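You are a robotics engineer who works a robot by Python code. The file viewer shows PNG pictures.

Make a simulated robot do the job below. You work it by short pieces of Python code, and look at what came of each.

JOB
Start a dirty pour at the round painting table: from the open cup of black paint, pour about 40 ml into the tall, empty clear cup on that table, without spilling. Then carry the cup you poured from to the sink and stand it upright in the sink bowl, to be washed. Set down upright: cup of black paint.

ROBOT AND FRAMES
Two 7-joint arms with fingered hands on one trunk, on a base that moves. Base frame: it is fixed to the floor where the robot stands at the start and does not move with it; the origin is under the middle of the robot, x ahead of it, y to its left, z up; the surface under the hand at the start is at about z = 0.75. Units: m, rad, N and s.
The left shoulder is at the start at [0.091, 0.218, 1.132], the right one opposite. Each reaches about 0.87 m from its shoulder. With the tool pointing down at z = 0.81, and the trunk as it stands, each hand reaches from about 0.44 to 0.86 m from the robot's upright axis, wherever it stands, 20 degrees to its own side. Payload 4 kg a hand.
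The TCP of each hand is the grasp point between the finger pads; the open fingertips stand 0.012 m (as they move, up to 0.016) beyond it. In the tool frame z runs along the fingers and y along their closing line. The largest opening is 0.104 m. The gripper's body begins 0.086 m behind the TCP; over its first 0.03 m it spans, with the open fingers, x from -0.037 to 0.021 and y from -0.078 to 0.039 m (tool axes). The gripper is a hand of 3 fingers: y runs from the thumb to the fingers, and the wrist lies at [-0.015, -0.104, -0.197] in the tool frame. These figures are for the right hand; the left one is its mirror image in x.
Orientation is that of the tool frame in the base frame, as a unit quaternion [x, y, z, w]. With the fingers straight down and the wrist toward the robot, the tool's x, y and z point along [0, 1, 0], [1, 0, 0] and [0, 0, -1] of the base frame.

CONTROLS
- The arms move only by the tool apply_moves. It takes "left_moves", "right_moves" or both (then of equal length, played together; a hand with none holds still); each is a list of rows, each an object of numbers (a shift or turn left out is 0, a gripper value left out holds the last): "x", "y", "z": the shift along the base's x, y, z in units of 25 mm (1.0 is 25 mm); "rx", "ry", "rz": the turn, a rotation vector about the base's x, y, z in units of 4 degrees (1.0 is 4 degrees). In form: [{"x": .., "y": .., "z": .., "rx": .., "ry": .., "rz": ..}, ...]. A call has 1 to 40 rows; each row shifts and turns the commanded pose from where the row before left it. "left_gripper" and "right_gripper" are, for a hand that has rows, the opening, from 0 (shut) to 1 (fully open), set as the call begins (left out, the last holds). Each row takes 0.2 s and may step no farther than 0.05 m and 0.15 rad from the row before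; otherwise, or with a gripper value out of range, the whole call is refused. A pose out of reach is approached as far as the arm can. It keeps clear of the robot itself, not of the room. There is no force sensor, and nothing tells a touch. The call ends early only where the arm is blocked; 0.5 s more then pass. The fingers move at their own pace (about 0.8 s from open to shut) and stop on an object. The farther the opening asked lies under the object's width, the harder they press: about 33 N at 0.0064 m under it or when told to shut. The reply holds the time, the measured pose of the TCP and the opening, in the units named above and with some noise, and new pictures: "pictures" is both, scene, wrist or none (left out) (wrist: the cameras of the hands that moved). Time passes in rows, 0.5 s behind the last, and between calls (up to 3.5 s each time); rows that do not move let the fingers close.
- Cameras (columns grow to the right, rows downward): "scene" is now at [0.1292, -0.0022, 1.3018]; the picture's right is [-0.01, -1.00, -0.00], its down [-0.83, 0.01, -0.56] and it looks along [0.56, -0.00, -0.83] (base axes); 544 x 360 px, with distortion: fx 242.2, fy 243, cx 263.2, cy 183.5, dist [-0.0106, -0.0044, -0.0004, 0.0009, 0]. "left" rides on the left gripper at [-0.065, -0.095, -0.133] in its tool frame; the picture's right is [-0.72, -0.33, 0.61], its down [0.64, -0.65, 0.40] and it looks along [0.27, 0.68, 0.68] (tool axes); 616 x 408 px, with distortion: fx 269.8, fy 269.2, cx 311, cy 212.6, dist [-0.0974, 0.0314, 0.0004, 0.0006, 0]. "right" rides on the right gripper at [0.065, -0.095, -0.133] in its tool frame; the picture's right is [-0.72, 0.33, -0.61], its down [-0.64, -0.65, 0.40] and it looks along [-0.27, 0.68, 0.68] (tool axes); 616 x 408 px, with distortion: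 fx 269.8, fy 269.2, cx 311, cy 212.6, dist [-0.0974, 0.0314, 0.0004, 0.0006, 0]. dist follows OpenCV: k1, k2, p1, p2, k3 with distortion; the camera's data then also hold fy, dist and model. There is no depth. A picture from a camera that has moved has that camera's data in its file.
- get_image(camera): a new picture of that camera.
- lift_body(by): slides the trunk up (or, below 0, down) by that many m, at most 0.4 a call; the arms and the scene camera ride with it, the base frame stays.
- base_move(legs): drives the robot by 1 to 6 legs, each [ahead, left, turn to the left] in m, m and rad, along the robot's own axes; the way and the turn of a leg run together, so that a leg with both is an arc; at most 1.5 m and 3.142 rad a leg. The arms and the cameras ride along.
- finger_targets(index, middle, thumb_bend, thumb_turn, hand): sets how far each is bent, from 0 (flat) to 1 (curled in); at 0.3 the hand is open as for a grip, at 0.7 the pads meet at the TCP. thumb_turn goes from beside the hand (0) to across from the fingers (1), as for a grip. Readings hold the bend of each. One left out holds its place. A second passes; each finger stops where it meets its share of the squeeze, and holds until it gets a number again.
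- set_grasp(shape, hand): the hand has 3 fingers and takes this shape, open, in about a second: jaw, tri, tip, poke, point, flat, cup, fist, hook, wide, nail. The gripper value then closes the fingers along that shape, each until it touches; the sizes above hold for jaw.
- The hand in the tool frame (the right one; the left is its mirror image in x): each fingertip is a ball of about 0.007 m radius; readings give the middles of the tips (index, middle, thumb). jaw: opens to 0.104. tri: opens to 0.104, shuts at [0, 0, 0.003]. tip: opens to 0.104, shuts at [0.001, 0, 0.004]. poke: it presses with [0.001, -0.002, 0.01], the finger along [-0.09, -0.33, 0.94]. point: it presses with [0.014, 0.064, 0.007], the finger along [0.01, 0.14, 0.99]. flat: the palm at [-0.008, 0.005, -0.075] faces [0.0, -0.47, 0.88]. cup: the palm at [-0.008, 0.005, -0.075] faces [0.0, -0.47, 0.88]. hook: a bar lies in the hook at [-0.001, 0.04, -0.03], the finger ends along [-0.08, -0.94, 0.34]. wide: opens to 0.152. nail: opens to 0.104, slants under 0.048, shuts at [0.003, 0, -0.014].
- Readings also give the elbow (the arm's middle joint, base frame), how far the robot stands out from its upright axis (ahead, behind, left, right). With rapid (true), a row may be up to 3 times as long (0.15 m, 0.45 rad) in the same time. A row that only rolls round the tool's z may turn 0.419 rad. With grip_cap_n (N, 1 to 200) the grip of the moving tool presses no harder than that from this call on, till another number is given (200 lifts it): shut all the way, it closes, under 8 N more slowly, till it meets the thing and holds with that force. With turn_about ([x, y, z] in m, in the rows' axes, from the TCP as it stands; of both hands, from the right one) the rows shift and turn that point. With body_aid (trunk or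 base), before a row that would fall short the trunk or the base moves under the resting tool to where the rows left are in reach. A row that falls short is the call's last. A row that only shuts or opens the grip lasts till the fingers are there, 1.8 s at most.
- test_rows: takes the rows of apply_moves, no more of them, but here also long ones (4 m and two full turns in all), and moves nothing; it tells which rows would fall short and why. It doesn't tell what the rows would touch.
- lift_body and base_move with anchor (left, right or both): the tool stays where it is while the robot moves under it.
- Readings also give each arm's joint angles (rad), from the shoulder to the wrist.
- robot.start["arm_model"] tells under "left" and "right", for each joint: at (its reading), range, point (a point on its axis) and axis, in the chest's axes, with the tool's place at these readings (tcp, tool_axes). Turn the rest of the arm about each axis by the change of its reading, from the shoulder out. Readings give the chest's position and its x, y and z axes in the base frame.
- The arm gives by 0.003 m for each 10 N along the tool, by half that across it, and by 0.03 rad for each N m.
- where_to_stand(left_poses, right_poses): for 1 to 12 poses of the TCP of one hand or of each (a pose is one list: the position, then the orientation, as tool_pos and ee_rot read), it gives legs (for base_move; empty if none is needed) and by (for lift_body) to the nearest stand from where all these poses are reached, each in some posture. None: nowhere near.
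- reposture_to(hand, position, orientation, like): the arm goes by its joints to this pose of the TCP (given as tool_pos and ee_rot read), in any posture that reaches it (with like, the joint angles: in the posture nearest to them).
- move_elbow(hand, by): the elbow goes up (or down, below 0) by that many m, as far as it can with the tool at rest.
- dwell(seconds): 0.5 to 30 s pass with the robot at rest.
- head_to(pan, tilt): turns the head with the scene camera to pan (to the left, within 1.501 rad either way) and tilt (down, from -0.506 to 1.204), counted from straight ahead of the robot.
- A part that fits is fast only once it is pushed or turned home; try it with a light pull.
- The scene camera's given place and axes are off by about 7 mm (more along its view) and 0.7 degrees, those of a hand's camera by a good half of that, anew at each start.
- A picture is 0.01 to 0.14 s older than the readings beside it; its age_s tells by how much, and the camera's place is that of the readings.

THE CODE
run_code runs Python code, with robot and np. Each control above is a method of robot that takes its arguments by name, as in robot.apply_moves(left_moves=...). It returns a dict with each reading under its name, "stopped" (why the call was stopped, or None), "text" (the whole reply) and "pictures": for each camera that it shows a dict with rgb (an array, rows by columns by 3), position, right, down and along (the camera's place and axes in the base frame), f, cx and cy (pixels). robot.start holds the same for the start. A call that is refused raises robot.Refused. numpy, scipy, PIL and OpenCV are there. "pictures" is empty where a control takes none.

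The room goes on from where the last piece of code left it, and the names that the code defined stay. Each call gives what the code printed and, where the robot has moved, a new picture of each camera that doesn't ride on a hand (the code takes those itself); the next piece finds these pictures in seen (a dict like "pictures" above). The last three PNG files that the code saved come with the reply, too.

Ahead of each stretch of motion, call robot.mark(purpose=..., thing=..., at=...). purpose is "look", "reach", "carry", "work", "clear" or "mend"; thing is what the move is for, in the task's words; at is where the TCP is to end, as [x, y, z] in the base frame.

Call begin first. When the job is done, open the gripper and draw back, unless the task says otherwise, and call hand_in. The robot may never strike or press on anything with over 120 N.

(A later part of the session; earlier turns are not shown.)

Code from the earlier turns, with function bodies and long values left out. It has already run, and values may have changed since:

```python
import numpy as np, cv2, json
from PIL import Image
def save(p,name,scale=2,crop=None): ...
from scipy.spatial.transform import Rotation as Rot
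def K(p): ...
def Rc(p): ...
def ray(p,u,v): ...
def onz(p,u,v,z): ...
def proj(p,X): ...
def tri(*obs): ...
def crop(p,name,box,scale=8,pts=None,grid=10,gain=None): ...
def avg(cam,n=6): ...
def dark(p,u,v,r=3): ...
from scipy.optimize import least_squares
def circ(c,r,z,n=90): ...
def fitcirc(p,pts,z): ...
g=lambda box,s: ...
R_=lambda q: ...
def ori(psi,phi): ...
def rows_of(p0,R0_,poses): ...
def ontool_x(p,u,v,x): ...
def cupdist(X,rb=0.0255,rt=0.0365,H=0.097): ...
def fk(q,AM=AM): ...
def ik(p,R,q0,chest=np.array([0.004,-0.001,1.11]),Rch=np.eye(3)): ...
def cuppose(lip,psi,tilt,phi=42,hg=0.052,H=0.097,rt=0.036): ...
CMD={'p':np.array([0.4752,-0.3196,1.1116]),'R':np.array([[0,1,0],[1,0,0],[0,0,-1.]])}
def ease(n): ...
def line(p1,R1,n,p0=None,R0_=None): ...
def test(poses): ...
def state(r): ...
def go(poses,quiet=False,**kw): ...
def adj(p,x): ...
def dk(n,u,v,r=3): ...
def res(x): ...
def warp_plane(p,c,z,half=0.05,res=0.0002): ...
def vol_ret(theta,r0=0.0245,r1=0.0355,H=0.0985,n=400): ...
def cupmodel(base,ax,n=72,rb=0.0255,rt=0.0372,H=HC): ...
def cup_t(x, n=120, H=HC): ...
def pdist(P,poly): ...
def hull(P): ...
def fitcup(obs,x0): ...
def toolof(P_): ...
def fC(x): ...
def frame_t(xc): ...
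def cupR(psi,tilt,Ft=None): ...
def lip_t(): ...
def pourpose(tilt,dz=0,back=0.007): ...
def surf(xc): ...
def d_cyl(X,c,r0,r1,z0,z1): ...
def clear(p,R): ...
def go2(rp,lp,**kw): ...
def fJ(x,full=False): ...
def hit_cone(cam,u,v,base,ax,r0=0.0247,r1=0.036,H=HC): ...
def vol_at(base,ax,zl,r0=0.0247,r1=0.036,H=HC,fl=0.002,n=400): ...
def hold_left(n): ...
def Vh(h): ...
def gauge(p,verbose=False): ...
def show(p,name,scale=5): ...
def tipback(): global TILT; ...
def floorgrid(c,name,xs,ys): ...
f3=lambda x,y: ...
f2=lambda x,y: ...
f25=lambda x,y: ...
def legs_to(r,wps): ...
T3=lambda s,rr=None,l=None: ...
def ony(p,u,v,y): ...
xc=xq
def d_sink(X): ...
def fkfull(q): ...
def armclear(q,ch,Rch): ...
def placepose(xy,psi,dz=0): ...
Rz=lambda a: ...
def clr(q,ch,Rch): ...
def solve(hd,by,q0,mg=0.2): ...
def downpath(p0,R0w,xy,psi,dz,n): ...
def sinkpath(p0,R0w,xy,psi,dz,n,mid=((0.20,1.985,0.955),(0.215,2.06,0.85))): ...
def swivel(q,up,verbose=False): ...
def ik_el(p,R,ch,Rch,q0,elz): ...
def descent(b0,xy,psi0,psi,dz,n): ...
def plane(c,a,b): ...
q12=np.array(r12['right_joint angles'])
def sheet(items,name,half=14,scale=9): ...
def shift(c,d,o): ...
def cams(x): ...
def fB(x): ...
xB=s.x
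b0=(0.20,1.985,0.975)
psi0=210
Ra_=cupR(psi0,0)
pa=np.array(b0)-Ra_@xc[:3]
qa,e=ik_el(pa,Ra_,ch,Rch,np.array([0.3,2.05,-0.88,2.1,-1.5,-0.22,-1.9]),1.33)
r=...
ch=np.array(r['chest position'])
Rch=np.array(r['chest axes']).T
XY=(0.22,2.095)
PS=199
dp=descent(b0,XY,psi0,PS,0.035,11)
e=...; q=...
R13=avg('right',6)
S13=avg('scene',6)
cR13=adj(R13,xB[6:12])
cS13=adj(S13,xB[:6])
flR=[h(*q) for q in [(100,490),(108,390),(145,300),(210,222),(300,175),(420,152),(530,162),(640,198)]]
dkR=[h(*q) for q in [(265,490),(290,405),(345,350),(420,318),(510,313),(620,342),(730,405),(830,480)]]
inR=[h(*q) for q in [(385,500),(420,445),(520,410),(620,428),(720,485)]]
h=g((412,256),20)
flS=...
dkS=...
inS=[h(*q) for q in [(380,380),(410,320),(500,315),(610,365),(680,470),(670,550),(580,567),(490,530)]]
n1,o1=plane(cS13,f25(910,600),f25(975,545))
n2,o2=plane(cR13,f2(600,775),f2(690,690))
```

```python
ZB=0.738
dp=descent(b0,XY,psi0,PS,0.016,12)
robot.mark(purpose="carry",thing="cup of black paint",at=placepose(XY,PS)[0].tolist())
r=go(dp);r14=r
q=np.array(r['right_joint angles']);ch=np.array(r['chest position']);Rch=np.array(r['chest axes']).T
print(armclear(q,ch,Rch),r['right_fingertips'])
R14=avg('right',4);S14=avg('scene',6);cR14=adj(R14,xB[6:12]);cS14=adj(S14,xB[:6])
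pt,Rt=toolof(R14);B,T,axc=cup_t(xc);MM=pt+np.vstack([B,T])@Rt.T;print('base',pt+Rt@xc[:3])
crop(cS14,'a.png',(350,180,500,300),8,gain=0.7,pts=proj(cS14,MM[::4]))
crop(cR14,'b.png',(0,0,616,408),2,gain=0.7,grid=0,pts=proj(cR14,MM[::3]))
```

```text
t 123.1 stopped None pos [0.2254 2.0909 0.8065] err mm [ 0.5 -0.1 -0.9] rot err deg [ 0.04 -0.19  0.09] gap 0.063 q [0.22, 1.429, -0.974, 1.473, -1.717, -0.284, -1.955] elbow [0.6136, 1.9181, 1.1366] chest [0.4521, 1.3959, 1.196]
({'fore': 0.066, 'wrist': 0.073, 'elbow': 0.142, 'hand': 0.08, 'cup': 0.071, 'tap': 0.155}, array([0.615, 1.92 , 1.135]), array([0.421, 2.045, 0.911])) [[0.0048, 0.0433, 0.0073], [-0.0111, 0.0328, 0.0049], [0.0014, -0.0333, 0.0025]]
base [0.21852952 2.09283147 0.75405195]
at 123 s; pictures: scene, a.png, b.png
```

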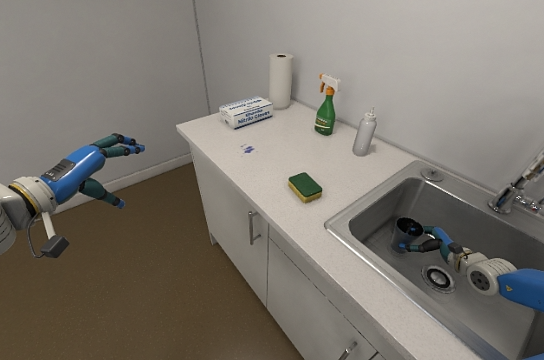

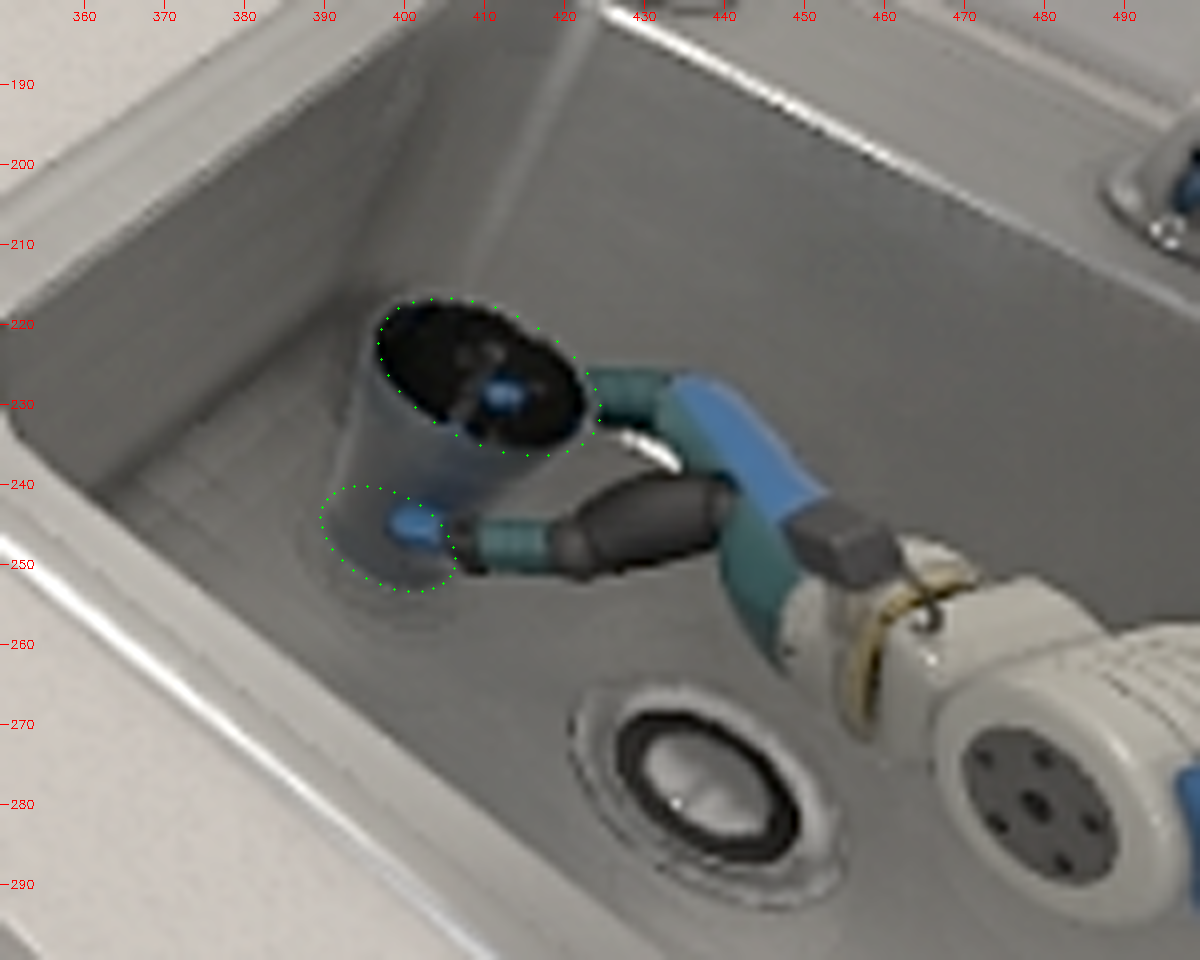

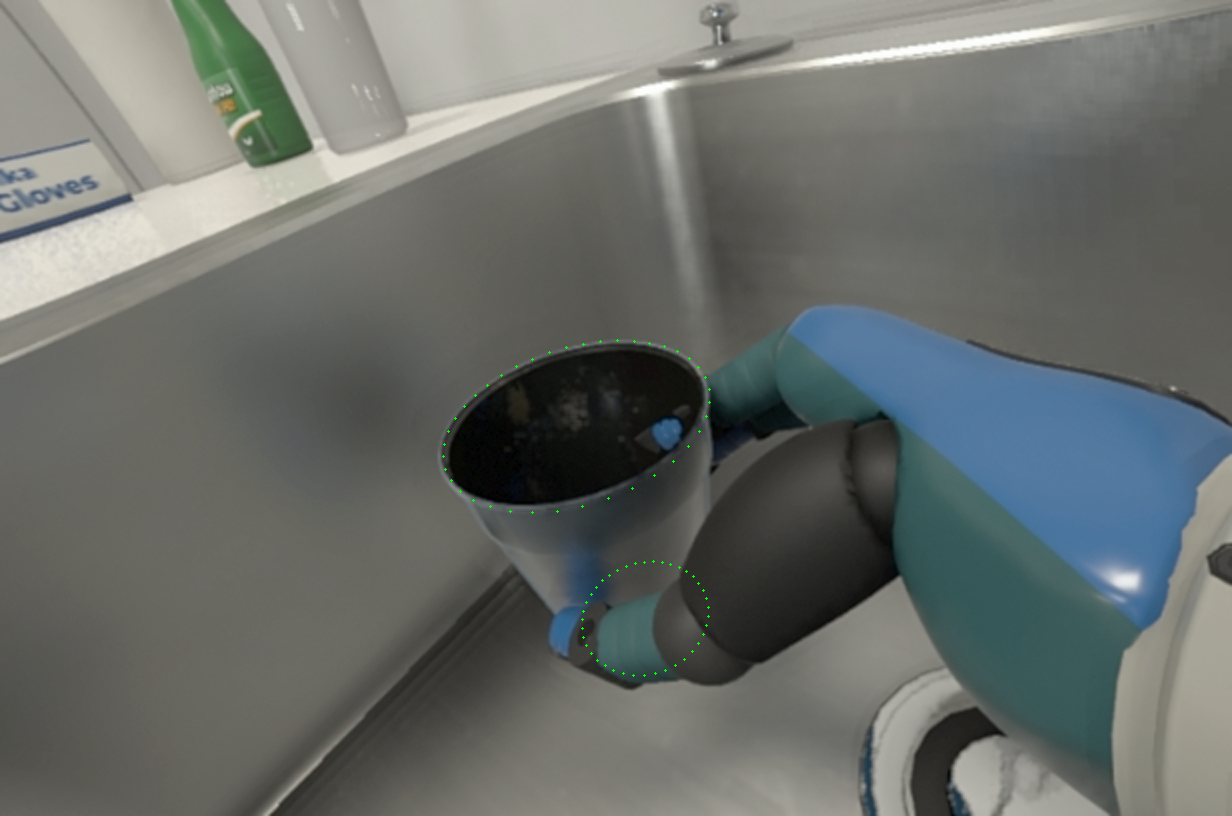

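```python
crop(cR14,'a.png',(420,325,520,408),11,gain=0.8,grid=5)
dS=S14['rgb'].astype(float).mean(2)-S13['rgb'].astype(float).mean(2)
pp=dict(cS14);pp['rgb']=np.repeat(np.clip(160+dS*5,0,255)[...,None],3,2).astype(np.uint8)
base=pt+Rt@xc[:3]
crop(pp,'b.png',(378,232,418,268),24,grid=5,pts=proj(cS14,np.vstack([circ(base,0.0252,base[2]-d,60) for d in (0,0.015,0.03)])))
```

```text
at 123 s; pictures: a.png, b.png
```

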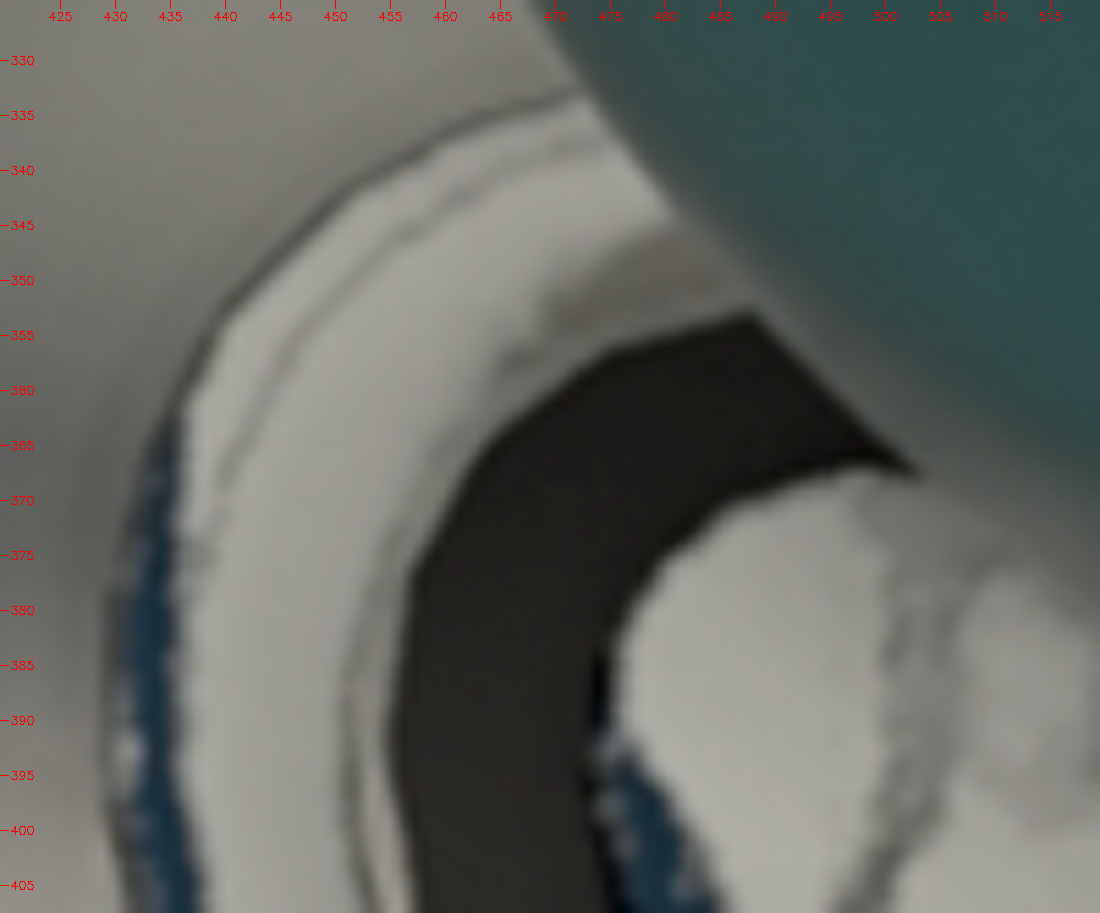

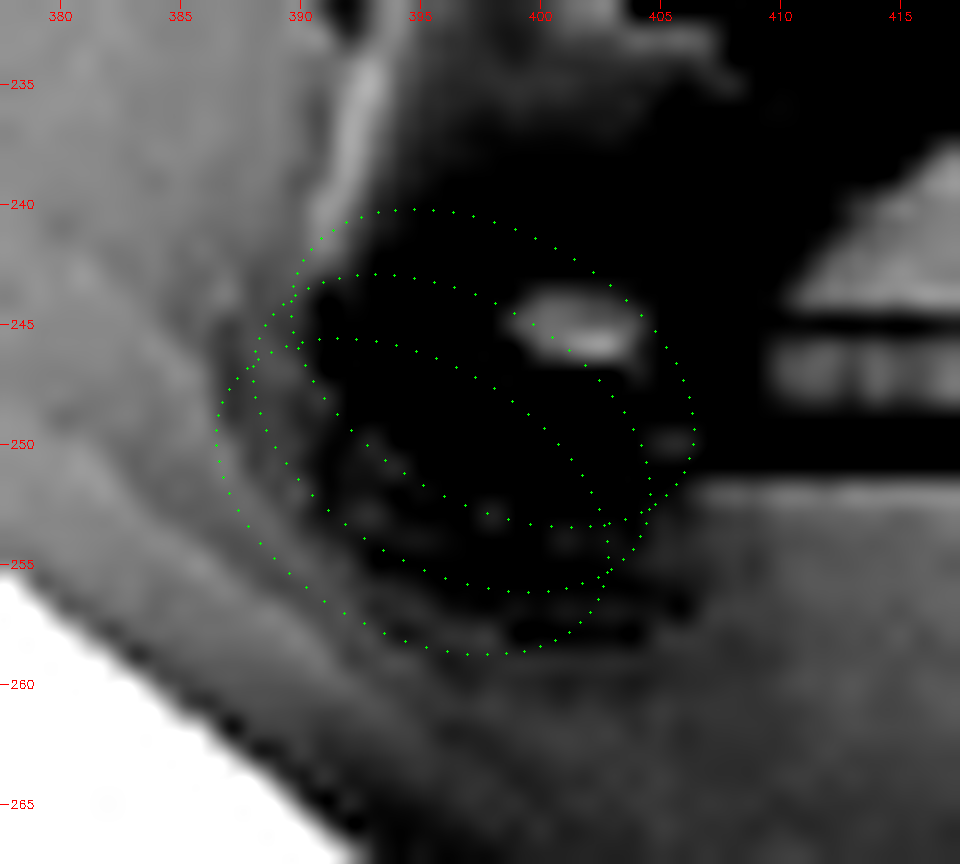

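```python
h=g((420,325),11)
fl14=[h(*q) for q in [(570,95),(450,138),(345,195),(228,305),(160,440),(115,600),(103,750),(122,880)]]
dk14=[h(*q) for q in [(740,315),(610,350),(495,440),(415,570),(390,740),(412,890)]]
for n,a,b,c_ in (('flange',flR,flS,fl14),('dark outer',dkR,dkS,dk14)):
    def fD(x):
        C=circ(x[:2],x[3],x[2]);return np.concatenate([pdist(np.array(P),proj(c,C)) for c,P in ((cR13,a),(cS13,b),(cR14,c_))])
    s=least_squares(fD,[0.347,2.105,0.735,0.03],x_scale=0.001);print(n,s.x.round(4),np.abs(s.fun).max().round(2))
def rimshift(a,b):
    out=[]
    for box in ((215,205,250,255),(285,165,335,182),(245,243,300,264)):
        A=a['rgb'][box[1]:box[3],box[0]:box[2]].mean(2)<55;Bq=b['rgb'][box[1]:box[3],box[0]:box[2]].mean(2)<55
        out.append(round((Bq.sum()-A.sum())/max(A.shape),2))
    return out
r=go(line(placepose(XY,PS,-0.001)[0],CMD['R'],5));r15=r;print(r['right_fingertips'])
R15=avg('right',4);S15=avg('scene',6);print(rimshift(R14,R15))
a=crop(R14,None,(205,155,385,345),4,gain=0.7,grid=20);b=crop(R15,None,(205,155,385,345),4,gain=0.7,grid=20)
Image.fromarray(np.hstack([a,b])).save('a.png')
Image.fromarray(np.hstack([crop(c,None,(375,208,435,268),12,gain=0.7) for c in (S14,S15)])).save('b.png')
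```

```text
flange [0.3492 2.1026 0.7387 0.0453] 1.14
dark outer [0.3489 2.1018 0.7407 0.0298] 1.2
t 124.6 stopped None pos [0.2256 2.0918 0.79  ] err mm [ 0.7  0.8 -0.4] rot err deg [ 0.14 -0.18  0.04] gap 0.0627 q [0.234, 1.386, -1.0, 1.421, -1.763, -0.304, -1.923] elbow [0.6075, 1.9199, 1.1239] chest [0.4523, 1.3954, 1.1961]
[[0.0067, 0.0428, 0.0065], [-0.0111, 0.0328, 0.0049], [0.0002, -0.0334, 0.0027]]
[np.float64(-1.86), np.float64(-2.7), np.float64(-2.38)]
at 125 s; pictures: scene, a.png, b.png
```

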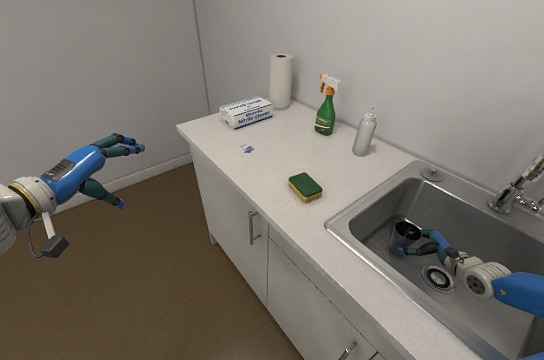

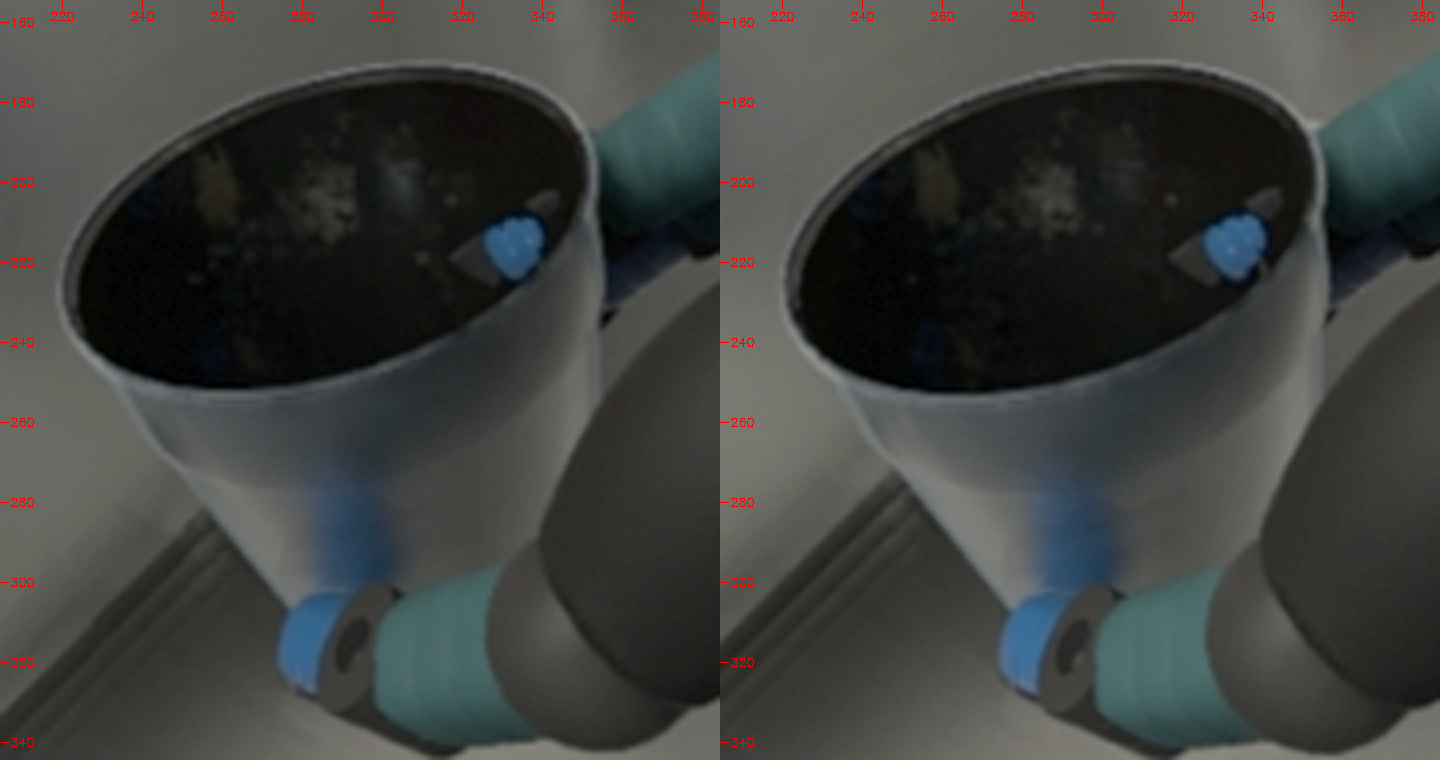

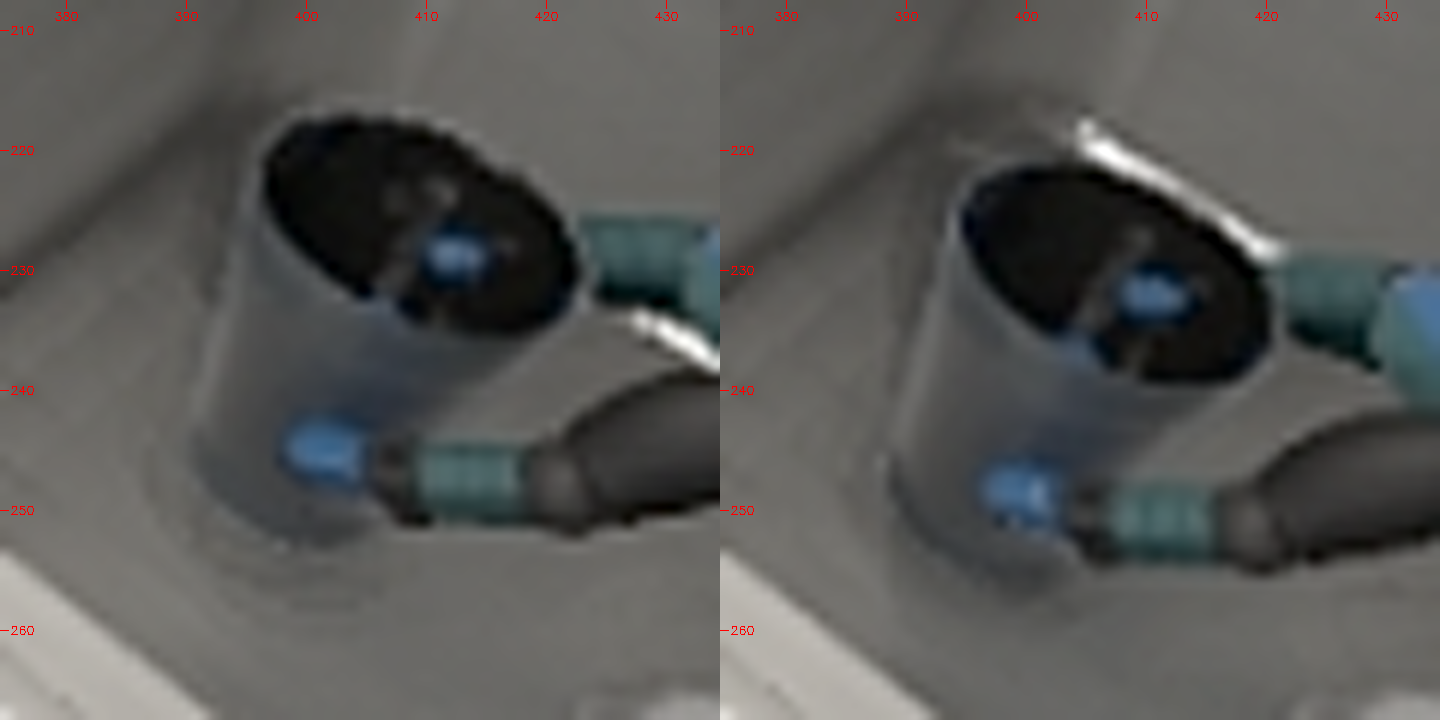

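```python
r=go(line(placepose(XY,PS,-0.004)[0],CMD['R'],2));r16=r;print(r['right_fingertips'])
R16=avg('right',4);S16=avg('scene',6)
a=crop(R15,None,(205,155,385,345),4,gain=0.7,grid=20);b=crop(R16,None,(205,155,385,345),4,gain=0.7,grid=20)
Image.fromarray(np.hstack([a,b])).save('a.png')
Image.fromarray(np.hstack([crop(c,None,(375,208,435,268),12,gain=0.7) for c in (S15,S16)])).save('b.png')
def ecc(a,b,box):
    A=a['rgb'][box[1]:box[3],box[0]:box[2]].mean(2).astype(np.float32);Bq=b['rgb'][box[1]:box[3],box[0]:box[2]].mean(2).astype(np.float32)
    return cv2.findTransformECC(A,Bq,np.eye(2,3,dtype=np.float32),cv2.MOTION_TRANSLATION,(3,100,1e-6),None,3)[1][:,2].round(2)
print('rim in hand cam',ecc(R14,R15,(215,165,360,262)),ecc(R15,R16,(215,165,360,262)))
print('scene cup',ecc(S15,S16,(391,219,419,241)),'scene hand',ecc(S15,S16,(425,225,480,275)),'expected',proj(cS14,[[.22,2.095,.835]])-proj(cS14,[[.22,2.095,.838]]))
```

```text
t 125.2 stopped None pos [0.2265 2.0903 0.7887] err mm [ 1.6 -0.7  1.3] rot err deg [ 0.22 -0.01 -0.01] gap 0.0629 q [0.234, 1.381, -1.004, 1.414, -1.77, -0.311, -1.916] elbow [0.606, 1.9187, 1.124] chest [0.45, 1.3938, 1.1966]
[[0.0067, 0.0428, 0.0065], [-0.0111, 0.0328, 0.0049], [0.0002, -0.0334, 0.0027]]
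rim in hand cam [0.83 0.07] [ 0.06 -0.01]
scene cup [0.11 0.25] scene hand [-0.15  0.32] expected [[-0.39493638  0.63345041]]
at 125 s; pictures: scene, a.png, b.png
```

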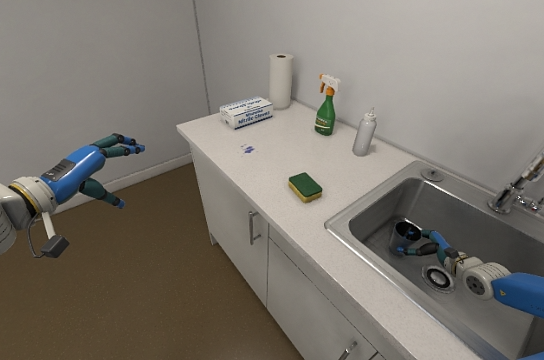

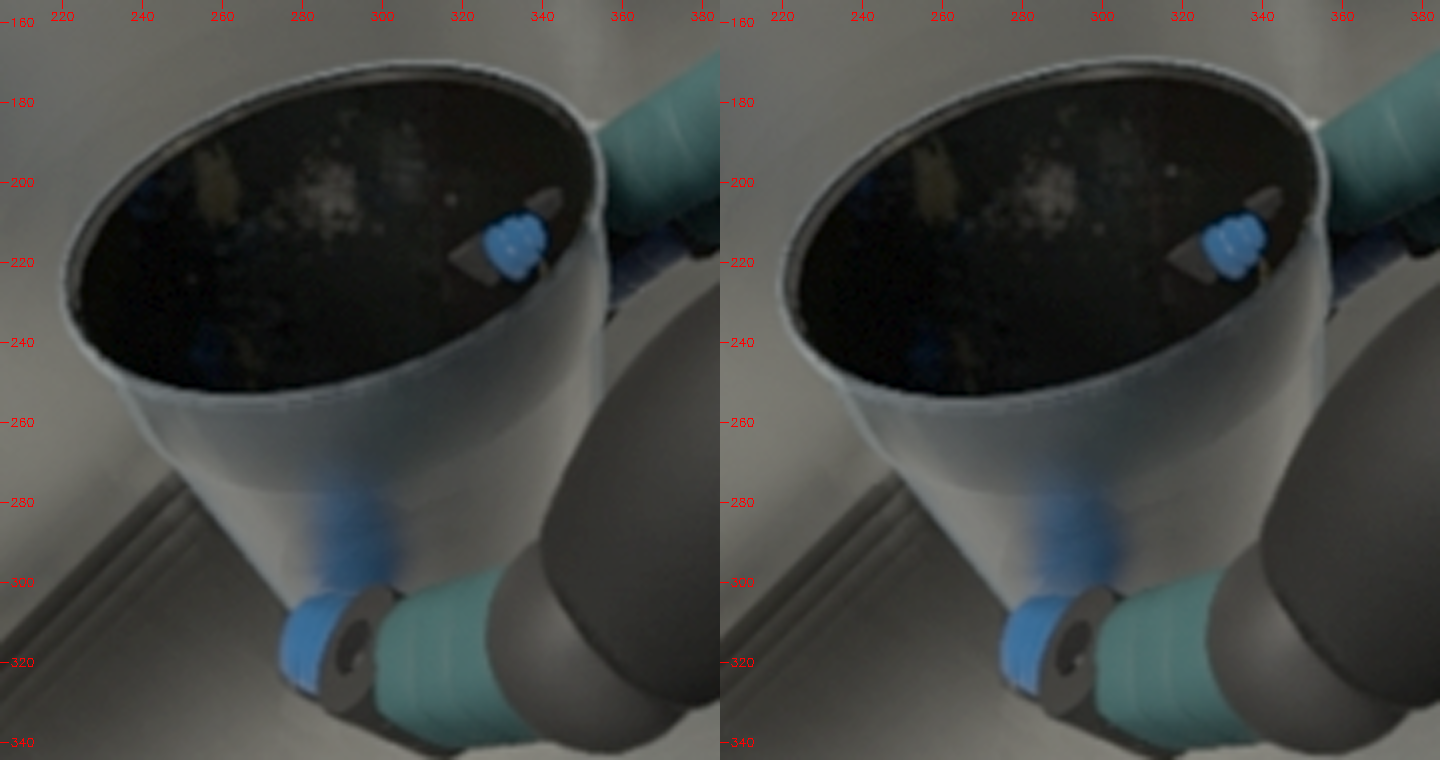

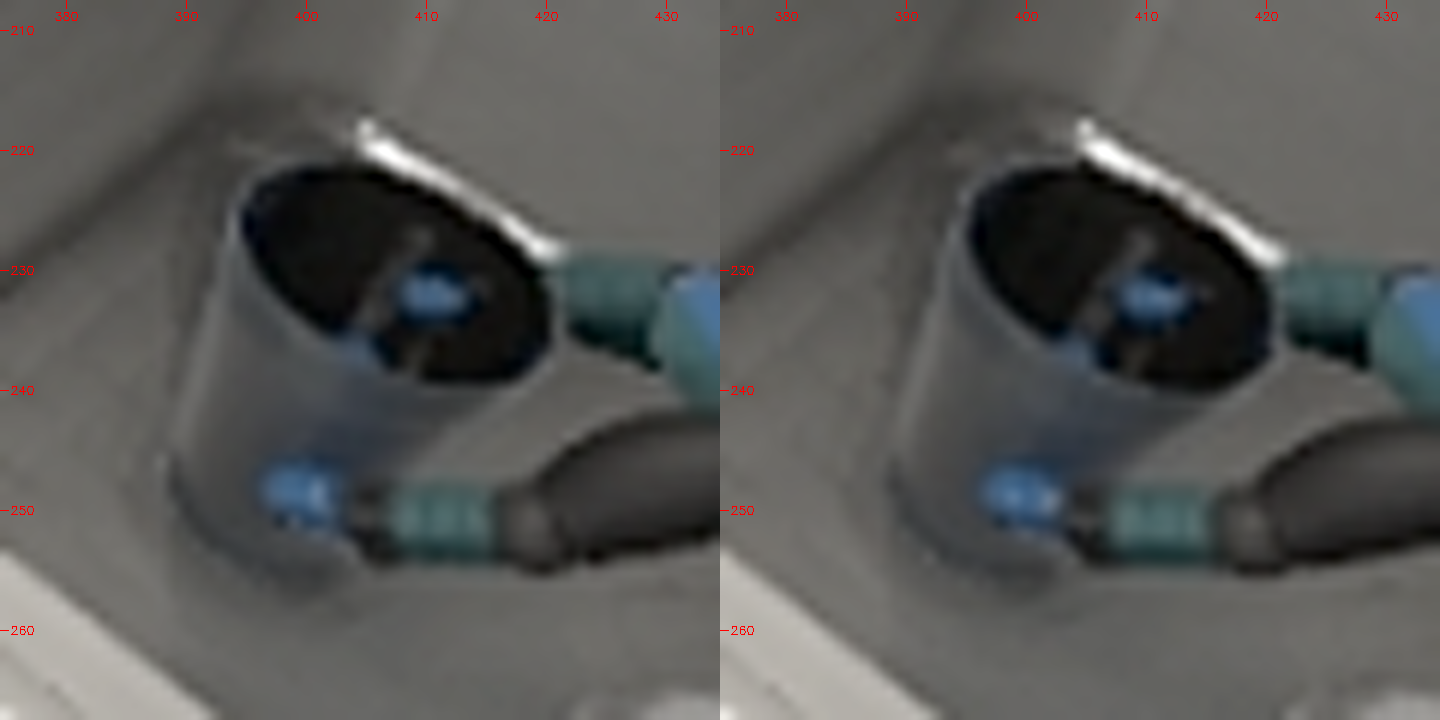

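```python
robot.mark(purpose="clear",thing="cup of black paint",at=[0.25,1.97,1.03])
r=go([(CMD['p'],CMD['R'])],right_gripper=1.0);r17=r
R17=avg('right',4);S17=avg('scene',6)
a=crop(R16,None,(195,145,395,385),4,gain=0.7,grid=20);b=crop(R17,None,(195,145,395,385),4,gain=0.7,grid=20)
Image.fromarray(np.hstack([a,b])).save('a.png')
Image.fromarray(np.hstack([crop(c,None,(375,208,435,268),12,gain=0.7) for c in (S16,S17)])).save('b.png')
print('scene cup shift',ecc(S16,S17,(391,219,419,241)))
p0=CMD['p'];pend=np.array([0.25,1.97,1.03]);Rend=cupR(206,0);hb=np.array([np.cos(np.radians(19)),np.sin(np.radians(19)),0])
c1=p0+hb*0.05+[0,0,0.10];c2=np.array([0.26,2.02,0.97]);w=Rot.from_matrix(Rend@CMD['R'].T).as_rotvec()
up=[((1-s)**3*p0+3*(1-s)**2*s*c1+3*(1-s)*s*s*c2+s**3*pend,Rot.from_rotvec(w*s*s).as_matrix()@CMD['R']) for s in ease(11)]
q=np.array(r['right_joint angles']);ch=np.array(r['chest position']);Rch=np.array(r['chest axes']).T
openl=[((.009,.02,-.08),(.007,.047,-.038),.009),((.007,.047,-.038),(.006,.058,.003),.008),((-.012,.02,-.08),(-.011,.047,-.038),.009),((-.011,.047,-.038),(-.011,.059,.003),.008),((.004,-.028,-.093),(0,-.042,-.052),.012),((0,-.042,-.052),(0,-.06,.002),.009)]
OP=np.vstack([np.c_[np.linspace(a,b,10),np.full(10,rad)] for a,b,rad in openl])
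for p,R in up:
    q,e=ik(p,R,q,ch,Rch);X=p+OP[:,:3]@R.T
    print(p.round(3),q.round(2),armclear(q,ch,Rch)[0],'to cup',(d_cyl(X,np.array(XY),0.0255,0.0378,0.737,0.839)-OP[:,3]).min().round(3),'fingers-sink',(d_sink(X)[0]-OP[:,3]).min().round(3))
print(test(up))
```

```text
t 126.6 stopped None pos [0.2243 2.0901 0.7867] err mm [-0.6 -0.9 -0.7] rot err deg [ 0.13 -0.12  0.05] gap 0.1036 q [0.236, 1.379, -1.007, 1.412, -1.772, -0.307, -1.916] elbow [0.6043, 1.9185, 1.1225] chest [0.4499, 1.3956, 1.1965]
scene cup shift [-0.11 -0.14]
[0.228 2.092 0.793] [ 0.24  1.39 -1.01  1.42 -1.78 -0.31 -1.9 ] {'fore': 0.06, 'wrist': 0.075, 'elbow': 0.133, 'hand': 0.08, 'cup': 0.071, 'tap': 0.163} to cup 0.007 fingers-sink 0.078
[0.235 2.093 0.811] [ 0.22  1.45 -1.    1.47 -1.76 -0.31 -1.89] {'fore': 0.065, 'wrist': 0.076, 'elbow': 0.15, 'hand': 0.087, 'cup': 0.078, 'tap': 0.155} to cup 0.007 fingers-sink 0.086
[0.244 2.091 0.838] [ 0.19  1.54 -0.98  1.55 -1.71 -0.31 -1.9 ] {'fore': 0.074, 'wrist': 0.078, 'elbow': 0.176, 'hand': 0.096, 'cup': 0.088, 'tap': 0.133} to cup 0.003 fingers-sink 0.095
[0.253 2.082 0.87 ] [ 0.16  1.65 -0.95  1.67 -1.63 -0.32 -1.94] {'fore': 0.089, 'wrist': 0.084, 'elbow': 0.211, 'hand': 0.104, 'cup': 0.096, 'tap': 0.112} to cup 0.016 fingers-sink 0.103
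[0.258 2.066 0.906] [ 0.14  1.78 -0.94  1.79 -1.52 -0.35 -1.98] {'fore': 0.107, 'wrist': 0.095, 'elbow': 0.252, 'hand': 0.109, 'cup': 0.103, 'tap': 0.1} to cup 0.049 fingers-sink 0.099
[0.259 2.044 0.941] [ 0.13  1.91 -0.94  1.93 -1.43 -0.37 -2.02] {'fore': 0.124, 'wrist': 0.113, 'elbow': 0.293, 'hand': 0.1, 'cup': 0.109, 'tap': 0.083} to cup 0.084 fingers-sink 0.082
[0.258 2.02  0.972] [ 0.14  2.02 -0.94  2.04 -1.37 -0.39 -2.03] {'fore': 0.139, 'wrist': 0.133, 'elbow': 0.328, 'hand': 0.092, 'cup': 0.098, 'tap': 0.074} to cup 0.115 fingers-sink 0.078
[0.255 1.998 0.997] [ 0.16  2.11 -0.94  2.13 -1.34 -0.41 -2.02] {'fore': 0.156, 'wrist': 0.153, 'elbow': 0.356, 'hand': 0.095, 'cup': 0.084, 'tap': 0.072} to cup 0.14 fingers-sink 0.087
[0.252 1.983 1.015] [ 0.18  2.18 -0.94  2.19 -1.34 -0.41 -2.  ] {'fore': 0.17, 'wrist': 0.168, 'elbow': 0.374, 'hand': 0.103, 'cup': 0.08, 'tap': 0.076} to cup 0.16 fingers-sink 0.099
[0.251 1.973 1.026] [ 0.19  2.22 -0.93  2.22 -1.35 -0.41 -1.98] {'fore': 0.179, 'wrist': 0.178, 'elbow': 0.385, 'hand': 0.11, 'cup': 0.081, 'tap': 0.081} to cup 0.172 fingers-sink 0.108
[0.25 1.97 1.03] [ 0.19  2.23 -0.93  2.23 -1.35 -0.41 -1.97] {'fore': 0.182, 'wrist': 0.181, 'elbow': 0.388, 'hand': 0.112, 'cup': 0.082, 'tap': 0.083} to cup 0.176 fingers-sink 0.111
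every row is in reach
right fingertips at the last pose, as now bent (base frame): [[0.219, 2.019, 1.034], [0.227, 2.025, 1.02], [0.275, 1.915, 1.028]]
at 127 s; pictures: scene, a.png, b.png
```

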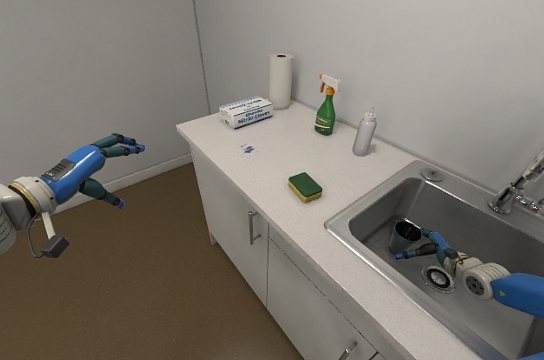

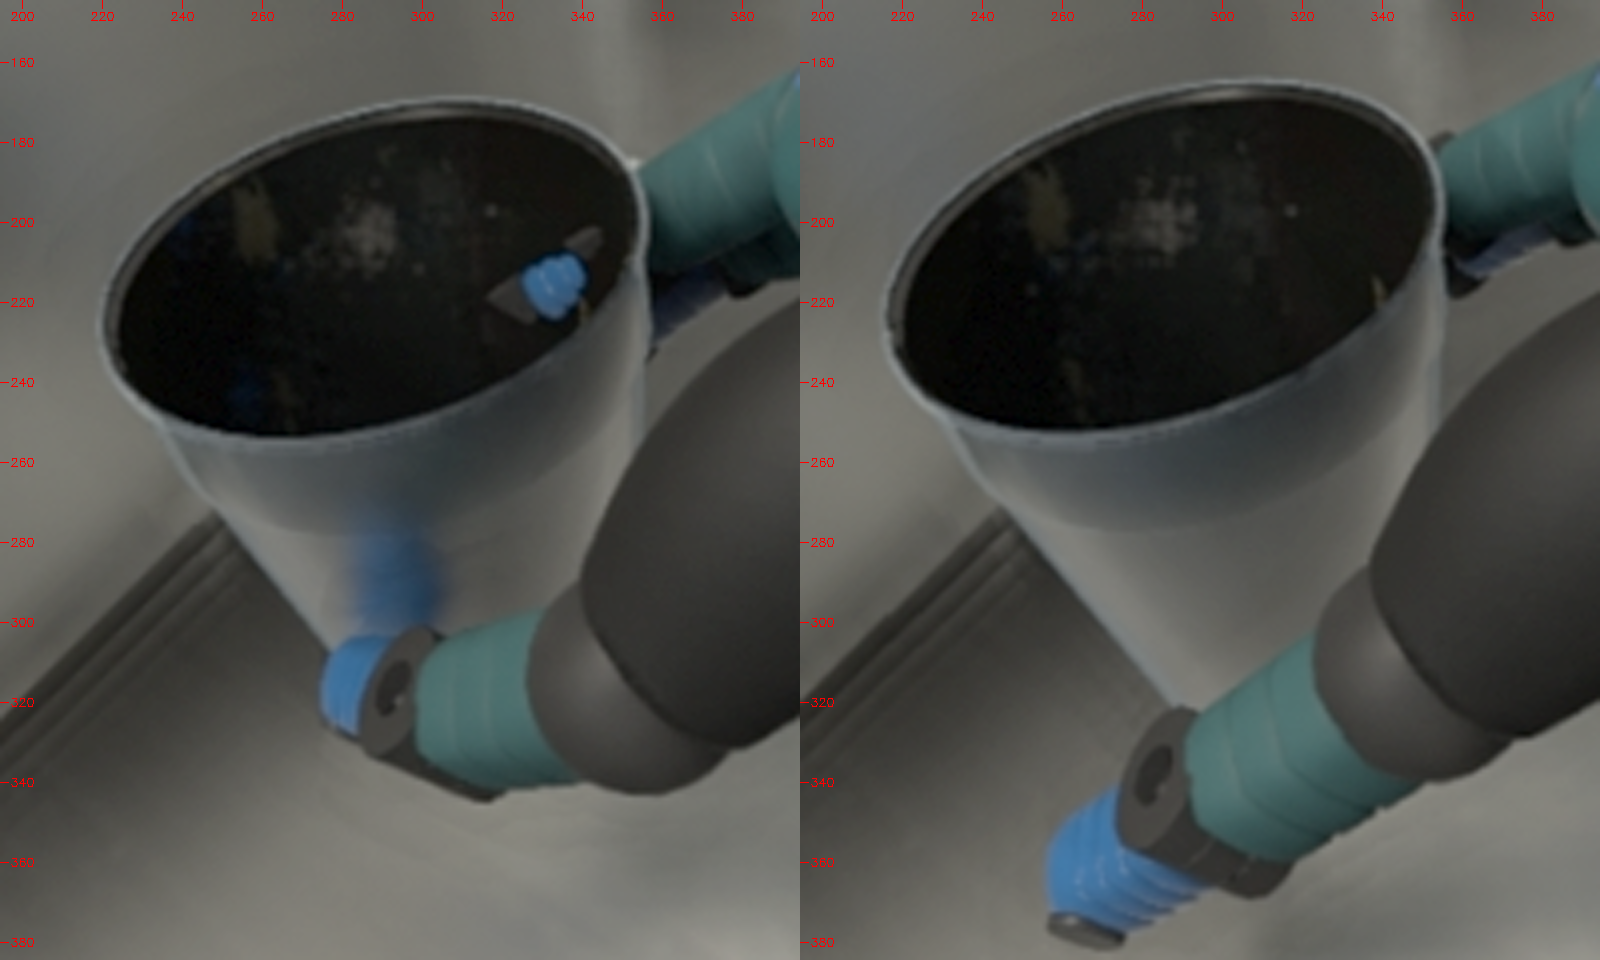

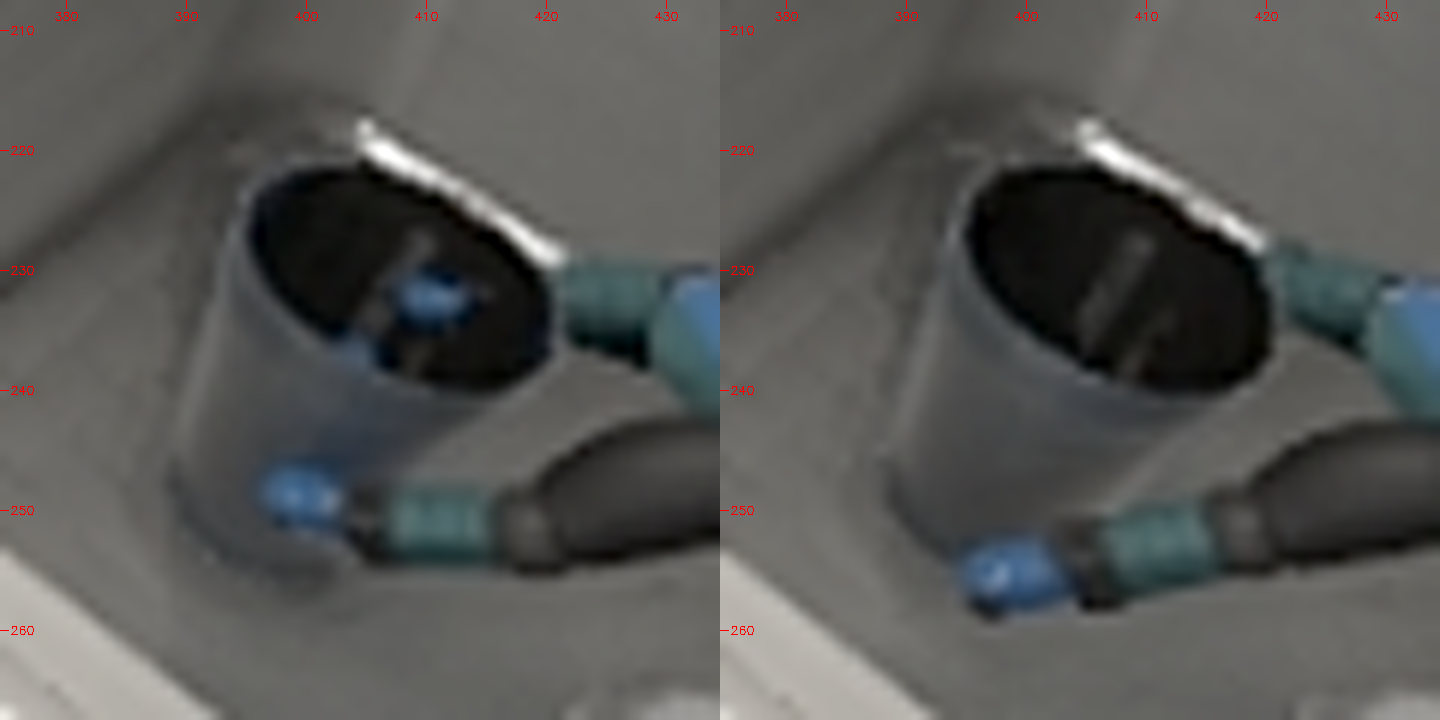

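```python
c1=p0+hb*0.075+[0,0.012,0.085];c2=np.array([0.27,2.05,0.96])
up=[((1-s)**3*p0+3*(1-s)**2*s*c1+3*(1-s)*s*s*c2+s**3*pend,Rot.from_rotvec(w*s*s).as_matrix()@CMD['R']) for s in ease(12)]
q=np.array(r17['right_joint angles']);res_=[]
for p,R in up:
    q,e=ik(p,R,q,ch,Rch);X=p+OP[:,:3]@R.T;c=armclear(q,ch,Rch)[0]
    res_.append([(d_cyl(X,np.array(XY),0.0255,0.0378,0.737,0.839)-OP[:,3]).min(),c['fore'],c['wrist'],c['tap']])
res_=np.array(res_);print(res_.T.round(3));t=test(up);print(t)
if res_[:,0].min()>0.006 and res_[:,1:].min()>0.04 and t.startswith('every'):
    r=go(up)
    S18=avg('scene',6);R18=avg('right',4);cS18=adj(S18,xB[:6]);cR18=adj(R18,xB[6:12])
    Mx=np.vstack([circ((0.219,2.093),0.0252,0.737,24),circ((0.219,2.093),0.0375,0.838,30)])
    crop(cS18,'a.png',(320,150,544,340),6,gain=0.8,grid=20,pts=proj(cS18,Mx));save(R18,'b.png',2)
```

```text
[[0.008 0.012 0.014 0.019 0.033 0.059 0.089 0.118 0.141 0.16  0.172 0.176]
 [0.059 0.061 0.064 0.071 0.083 0.102 0.127 0.146 0.159 0.171 0.179 0.182]
 [0.076 0.08  0.075 0.073 0.083 0.103 0.119 0.136 0.153 0.168 0.178 0.181]
 [0.164 0.157 0.139 0.117 0.099 0.09  0.076 0.066 0.065 0.072 0.08  0.083]]
every row is in reach
right fingertips at the last pose, as now bent (base frame): [[0.219, 2.02, 1.034], [0.226, 2.026, 1.02], [0.275, 1.916, 1.028]]
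t 129.6 stopped None pos [0.2518 1.9684 1.0305] err mm [ 1.8 -1.6  0.5] rot err deg [-0.31 -0.21  0.12] gap 0.1036 q [0.216, 2.238, -0.96, 2.248, -1.351, -0.408, -1.97] elbow [0.6386, 1.8555, 1.3822] chest [0.4509, 1.395, 1.1987]
at 130 s; pictures: scene, a.png, b.png
```

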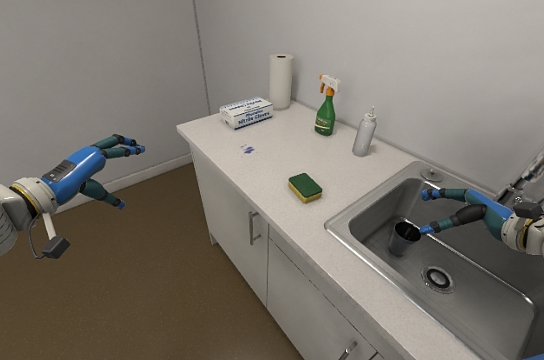

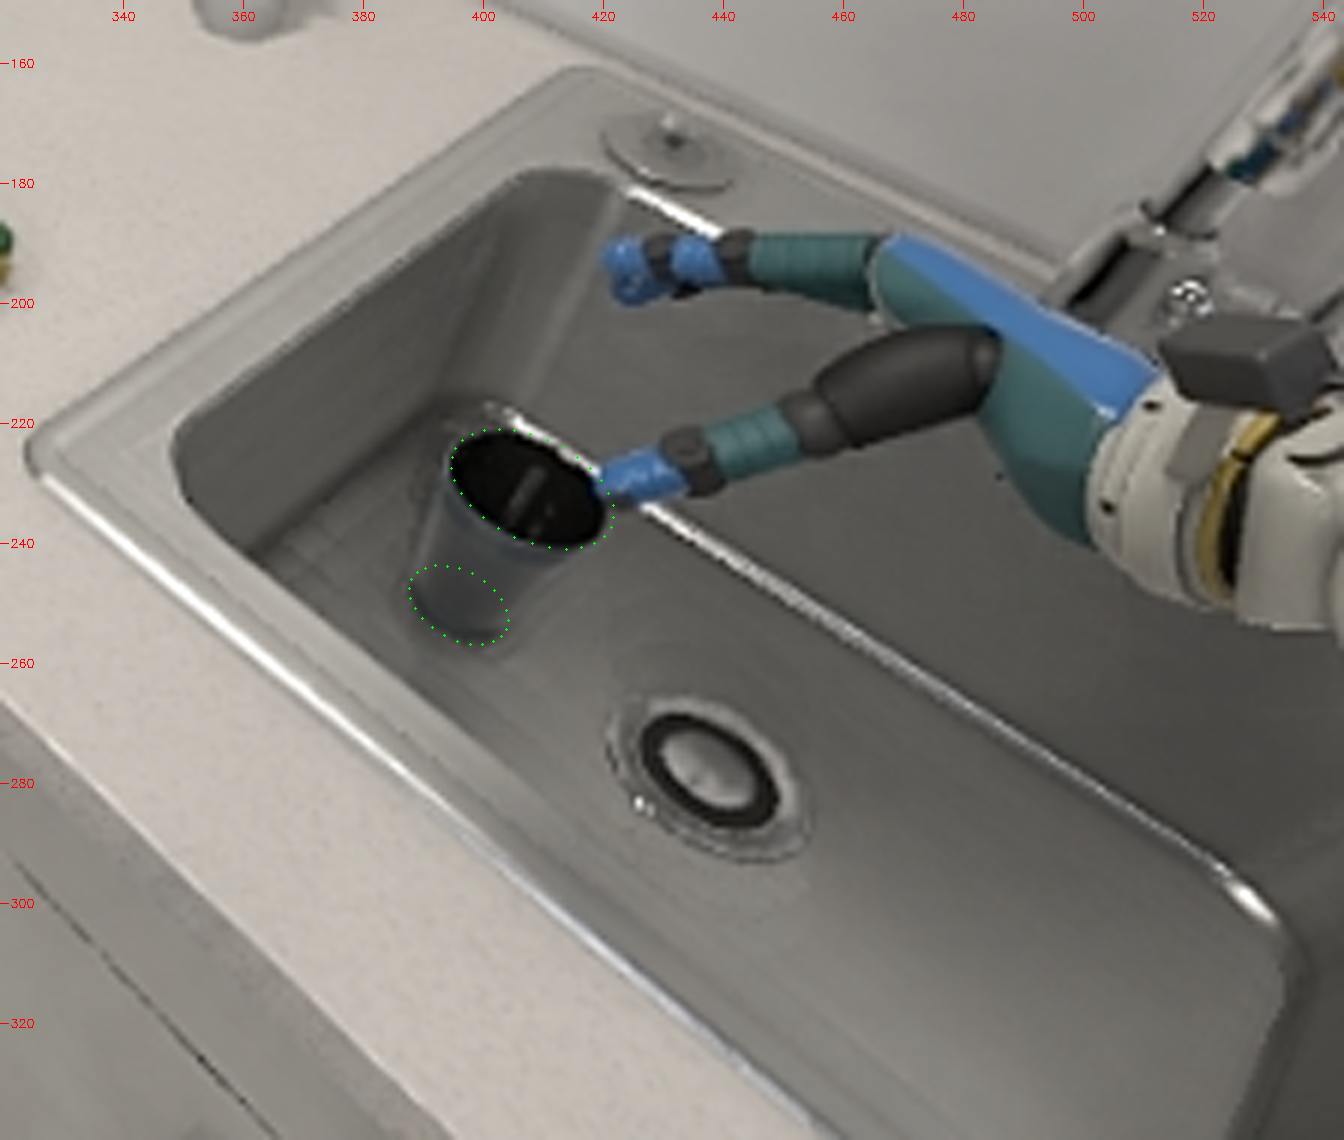

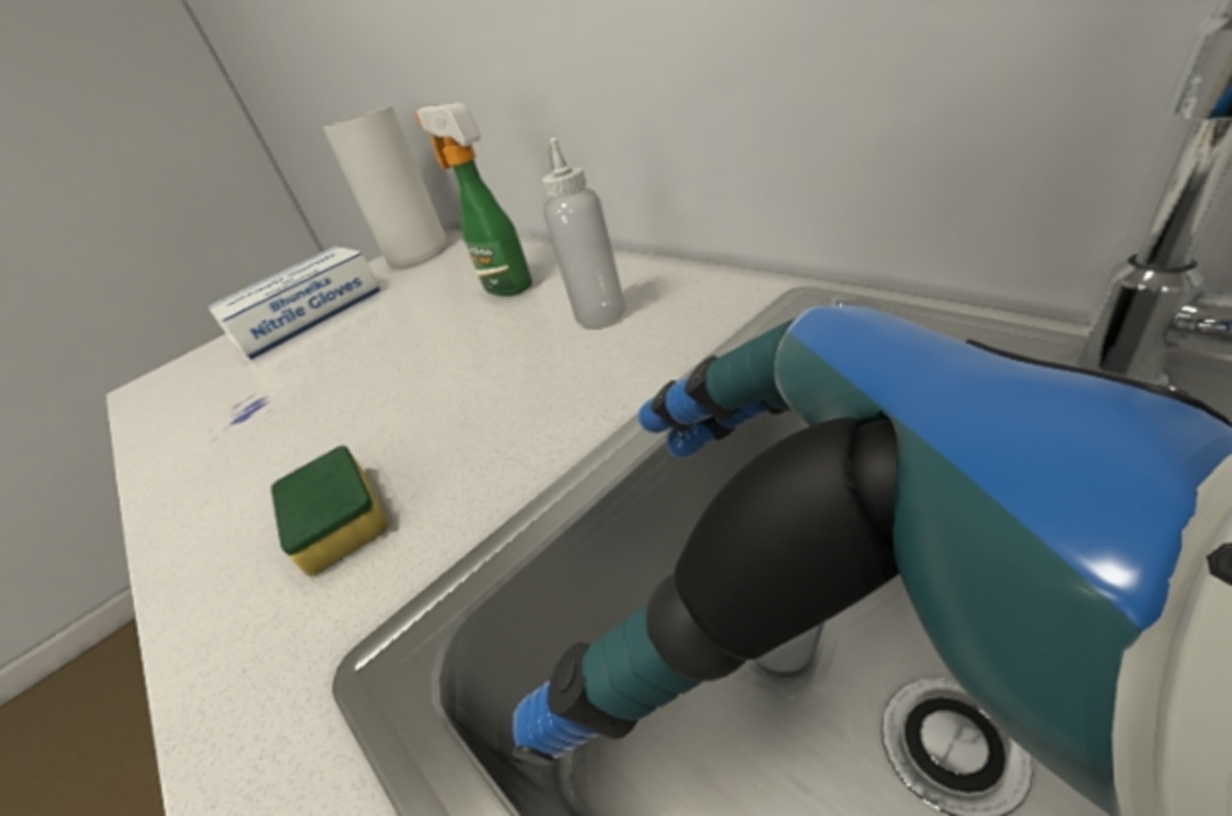

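Request:
hand_in()

```text
Handed in.
```

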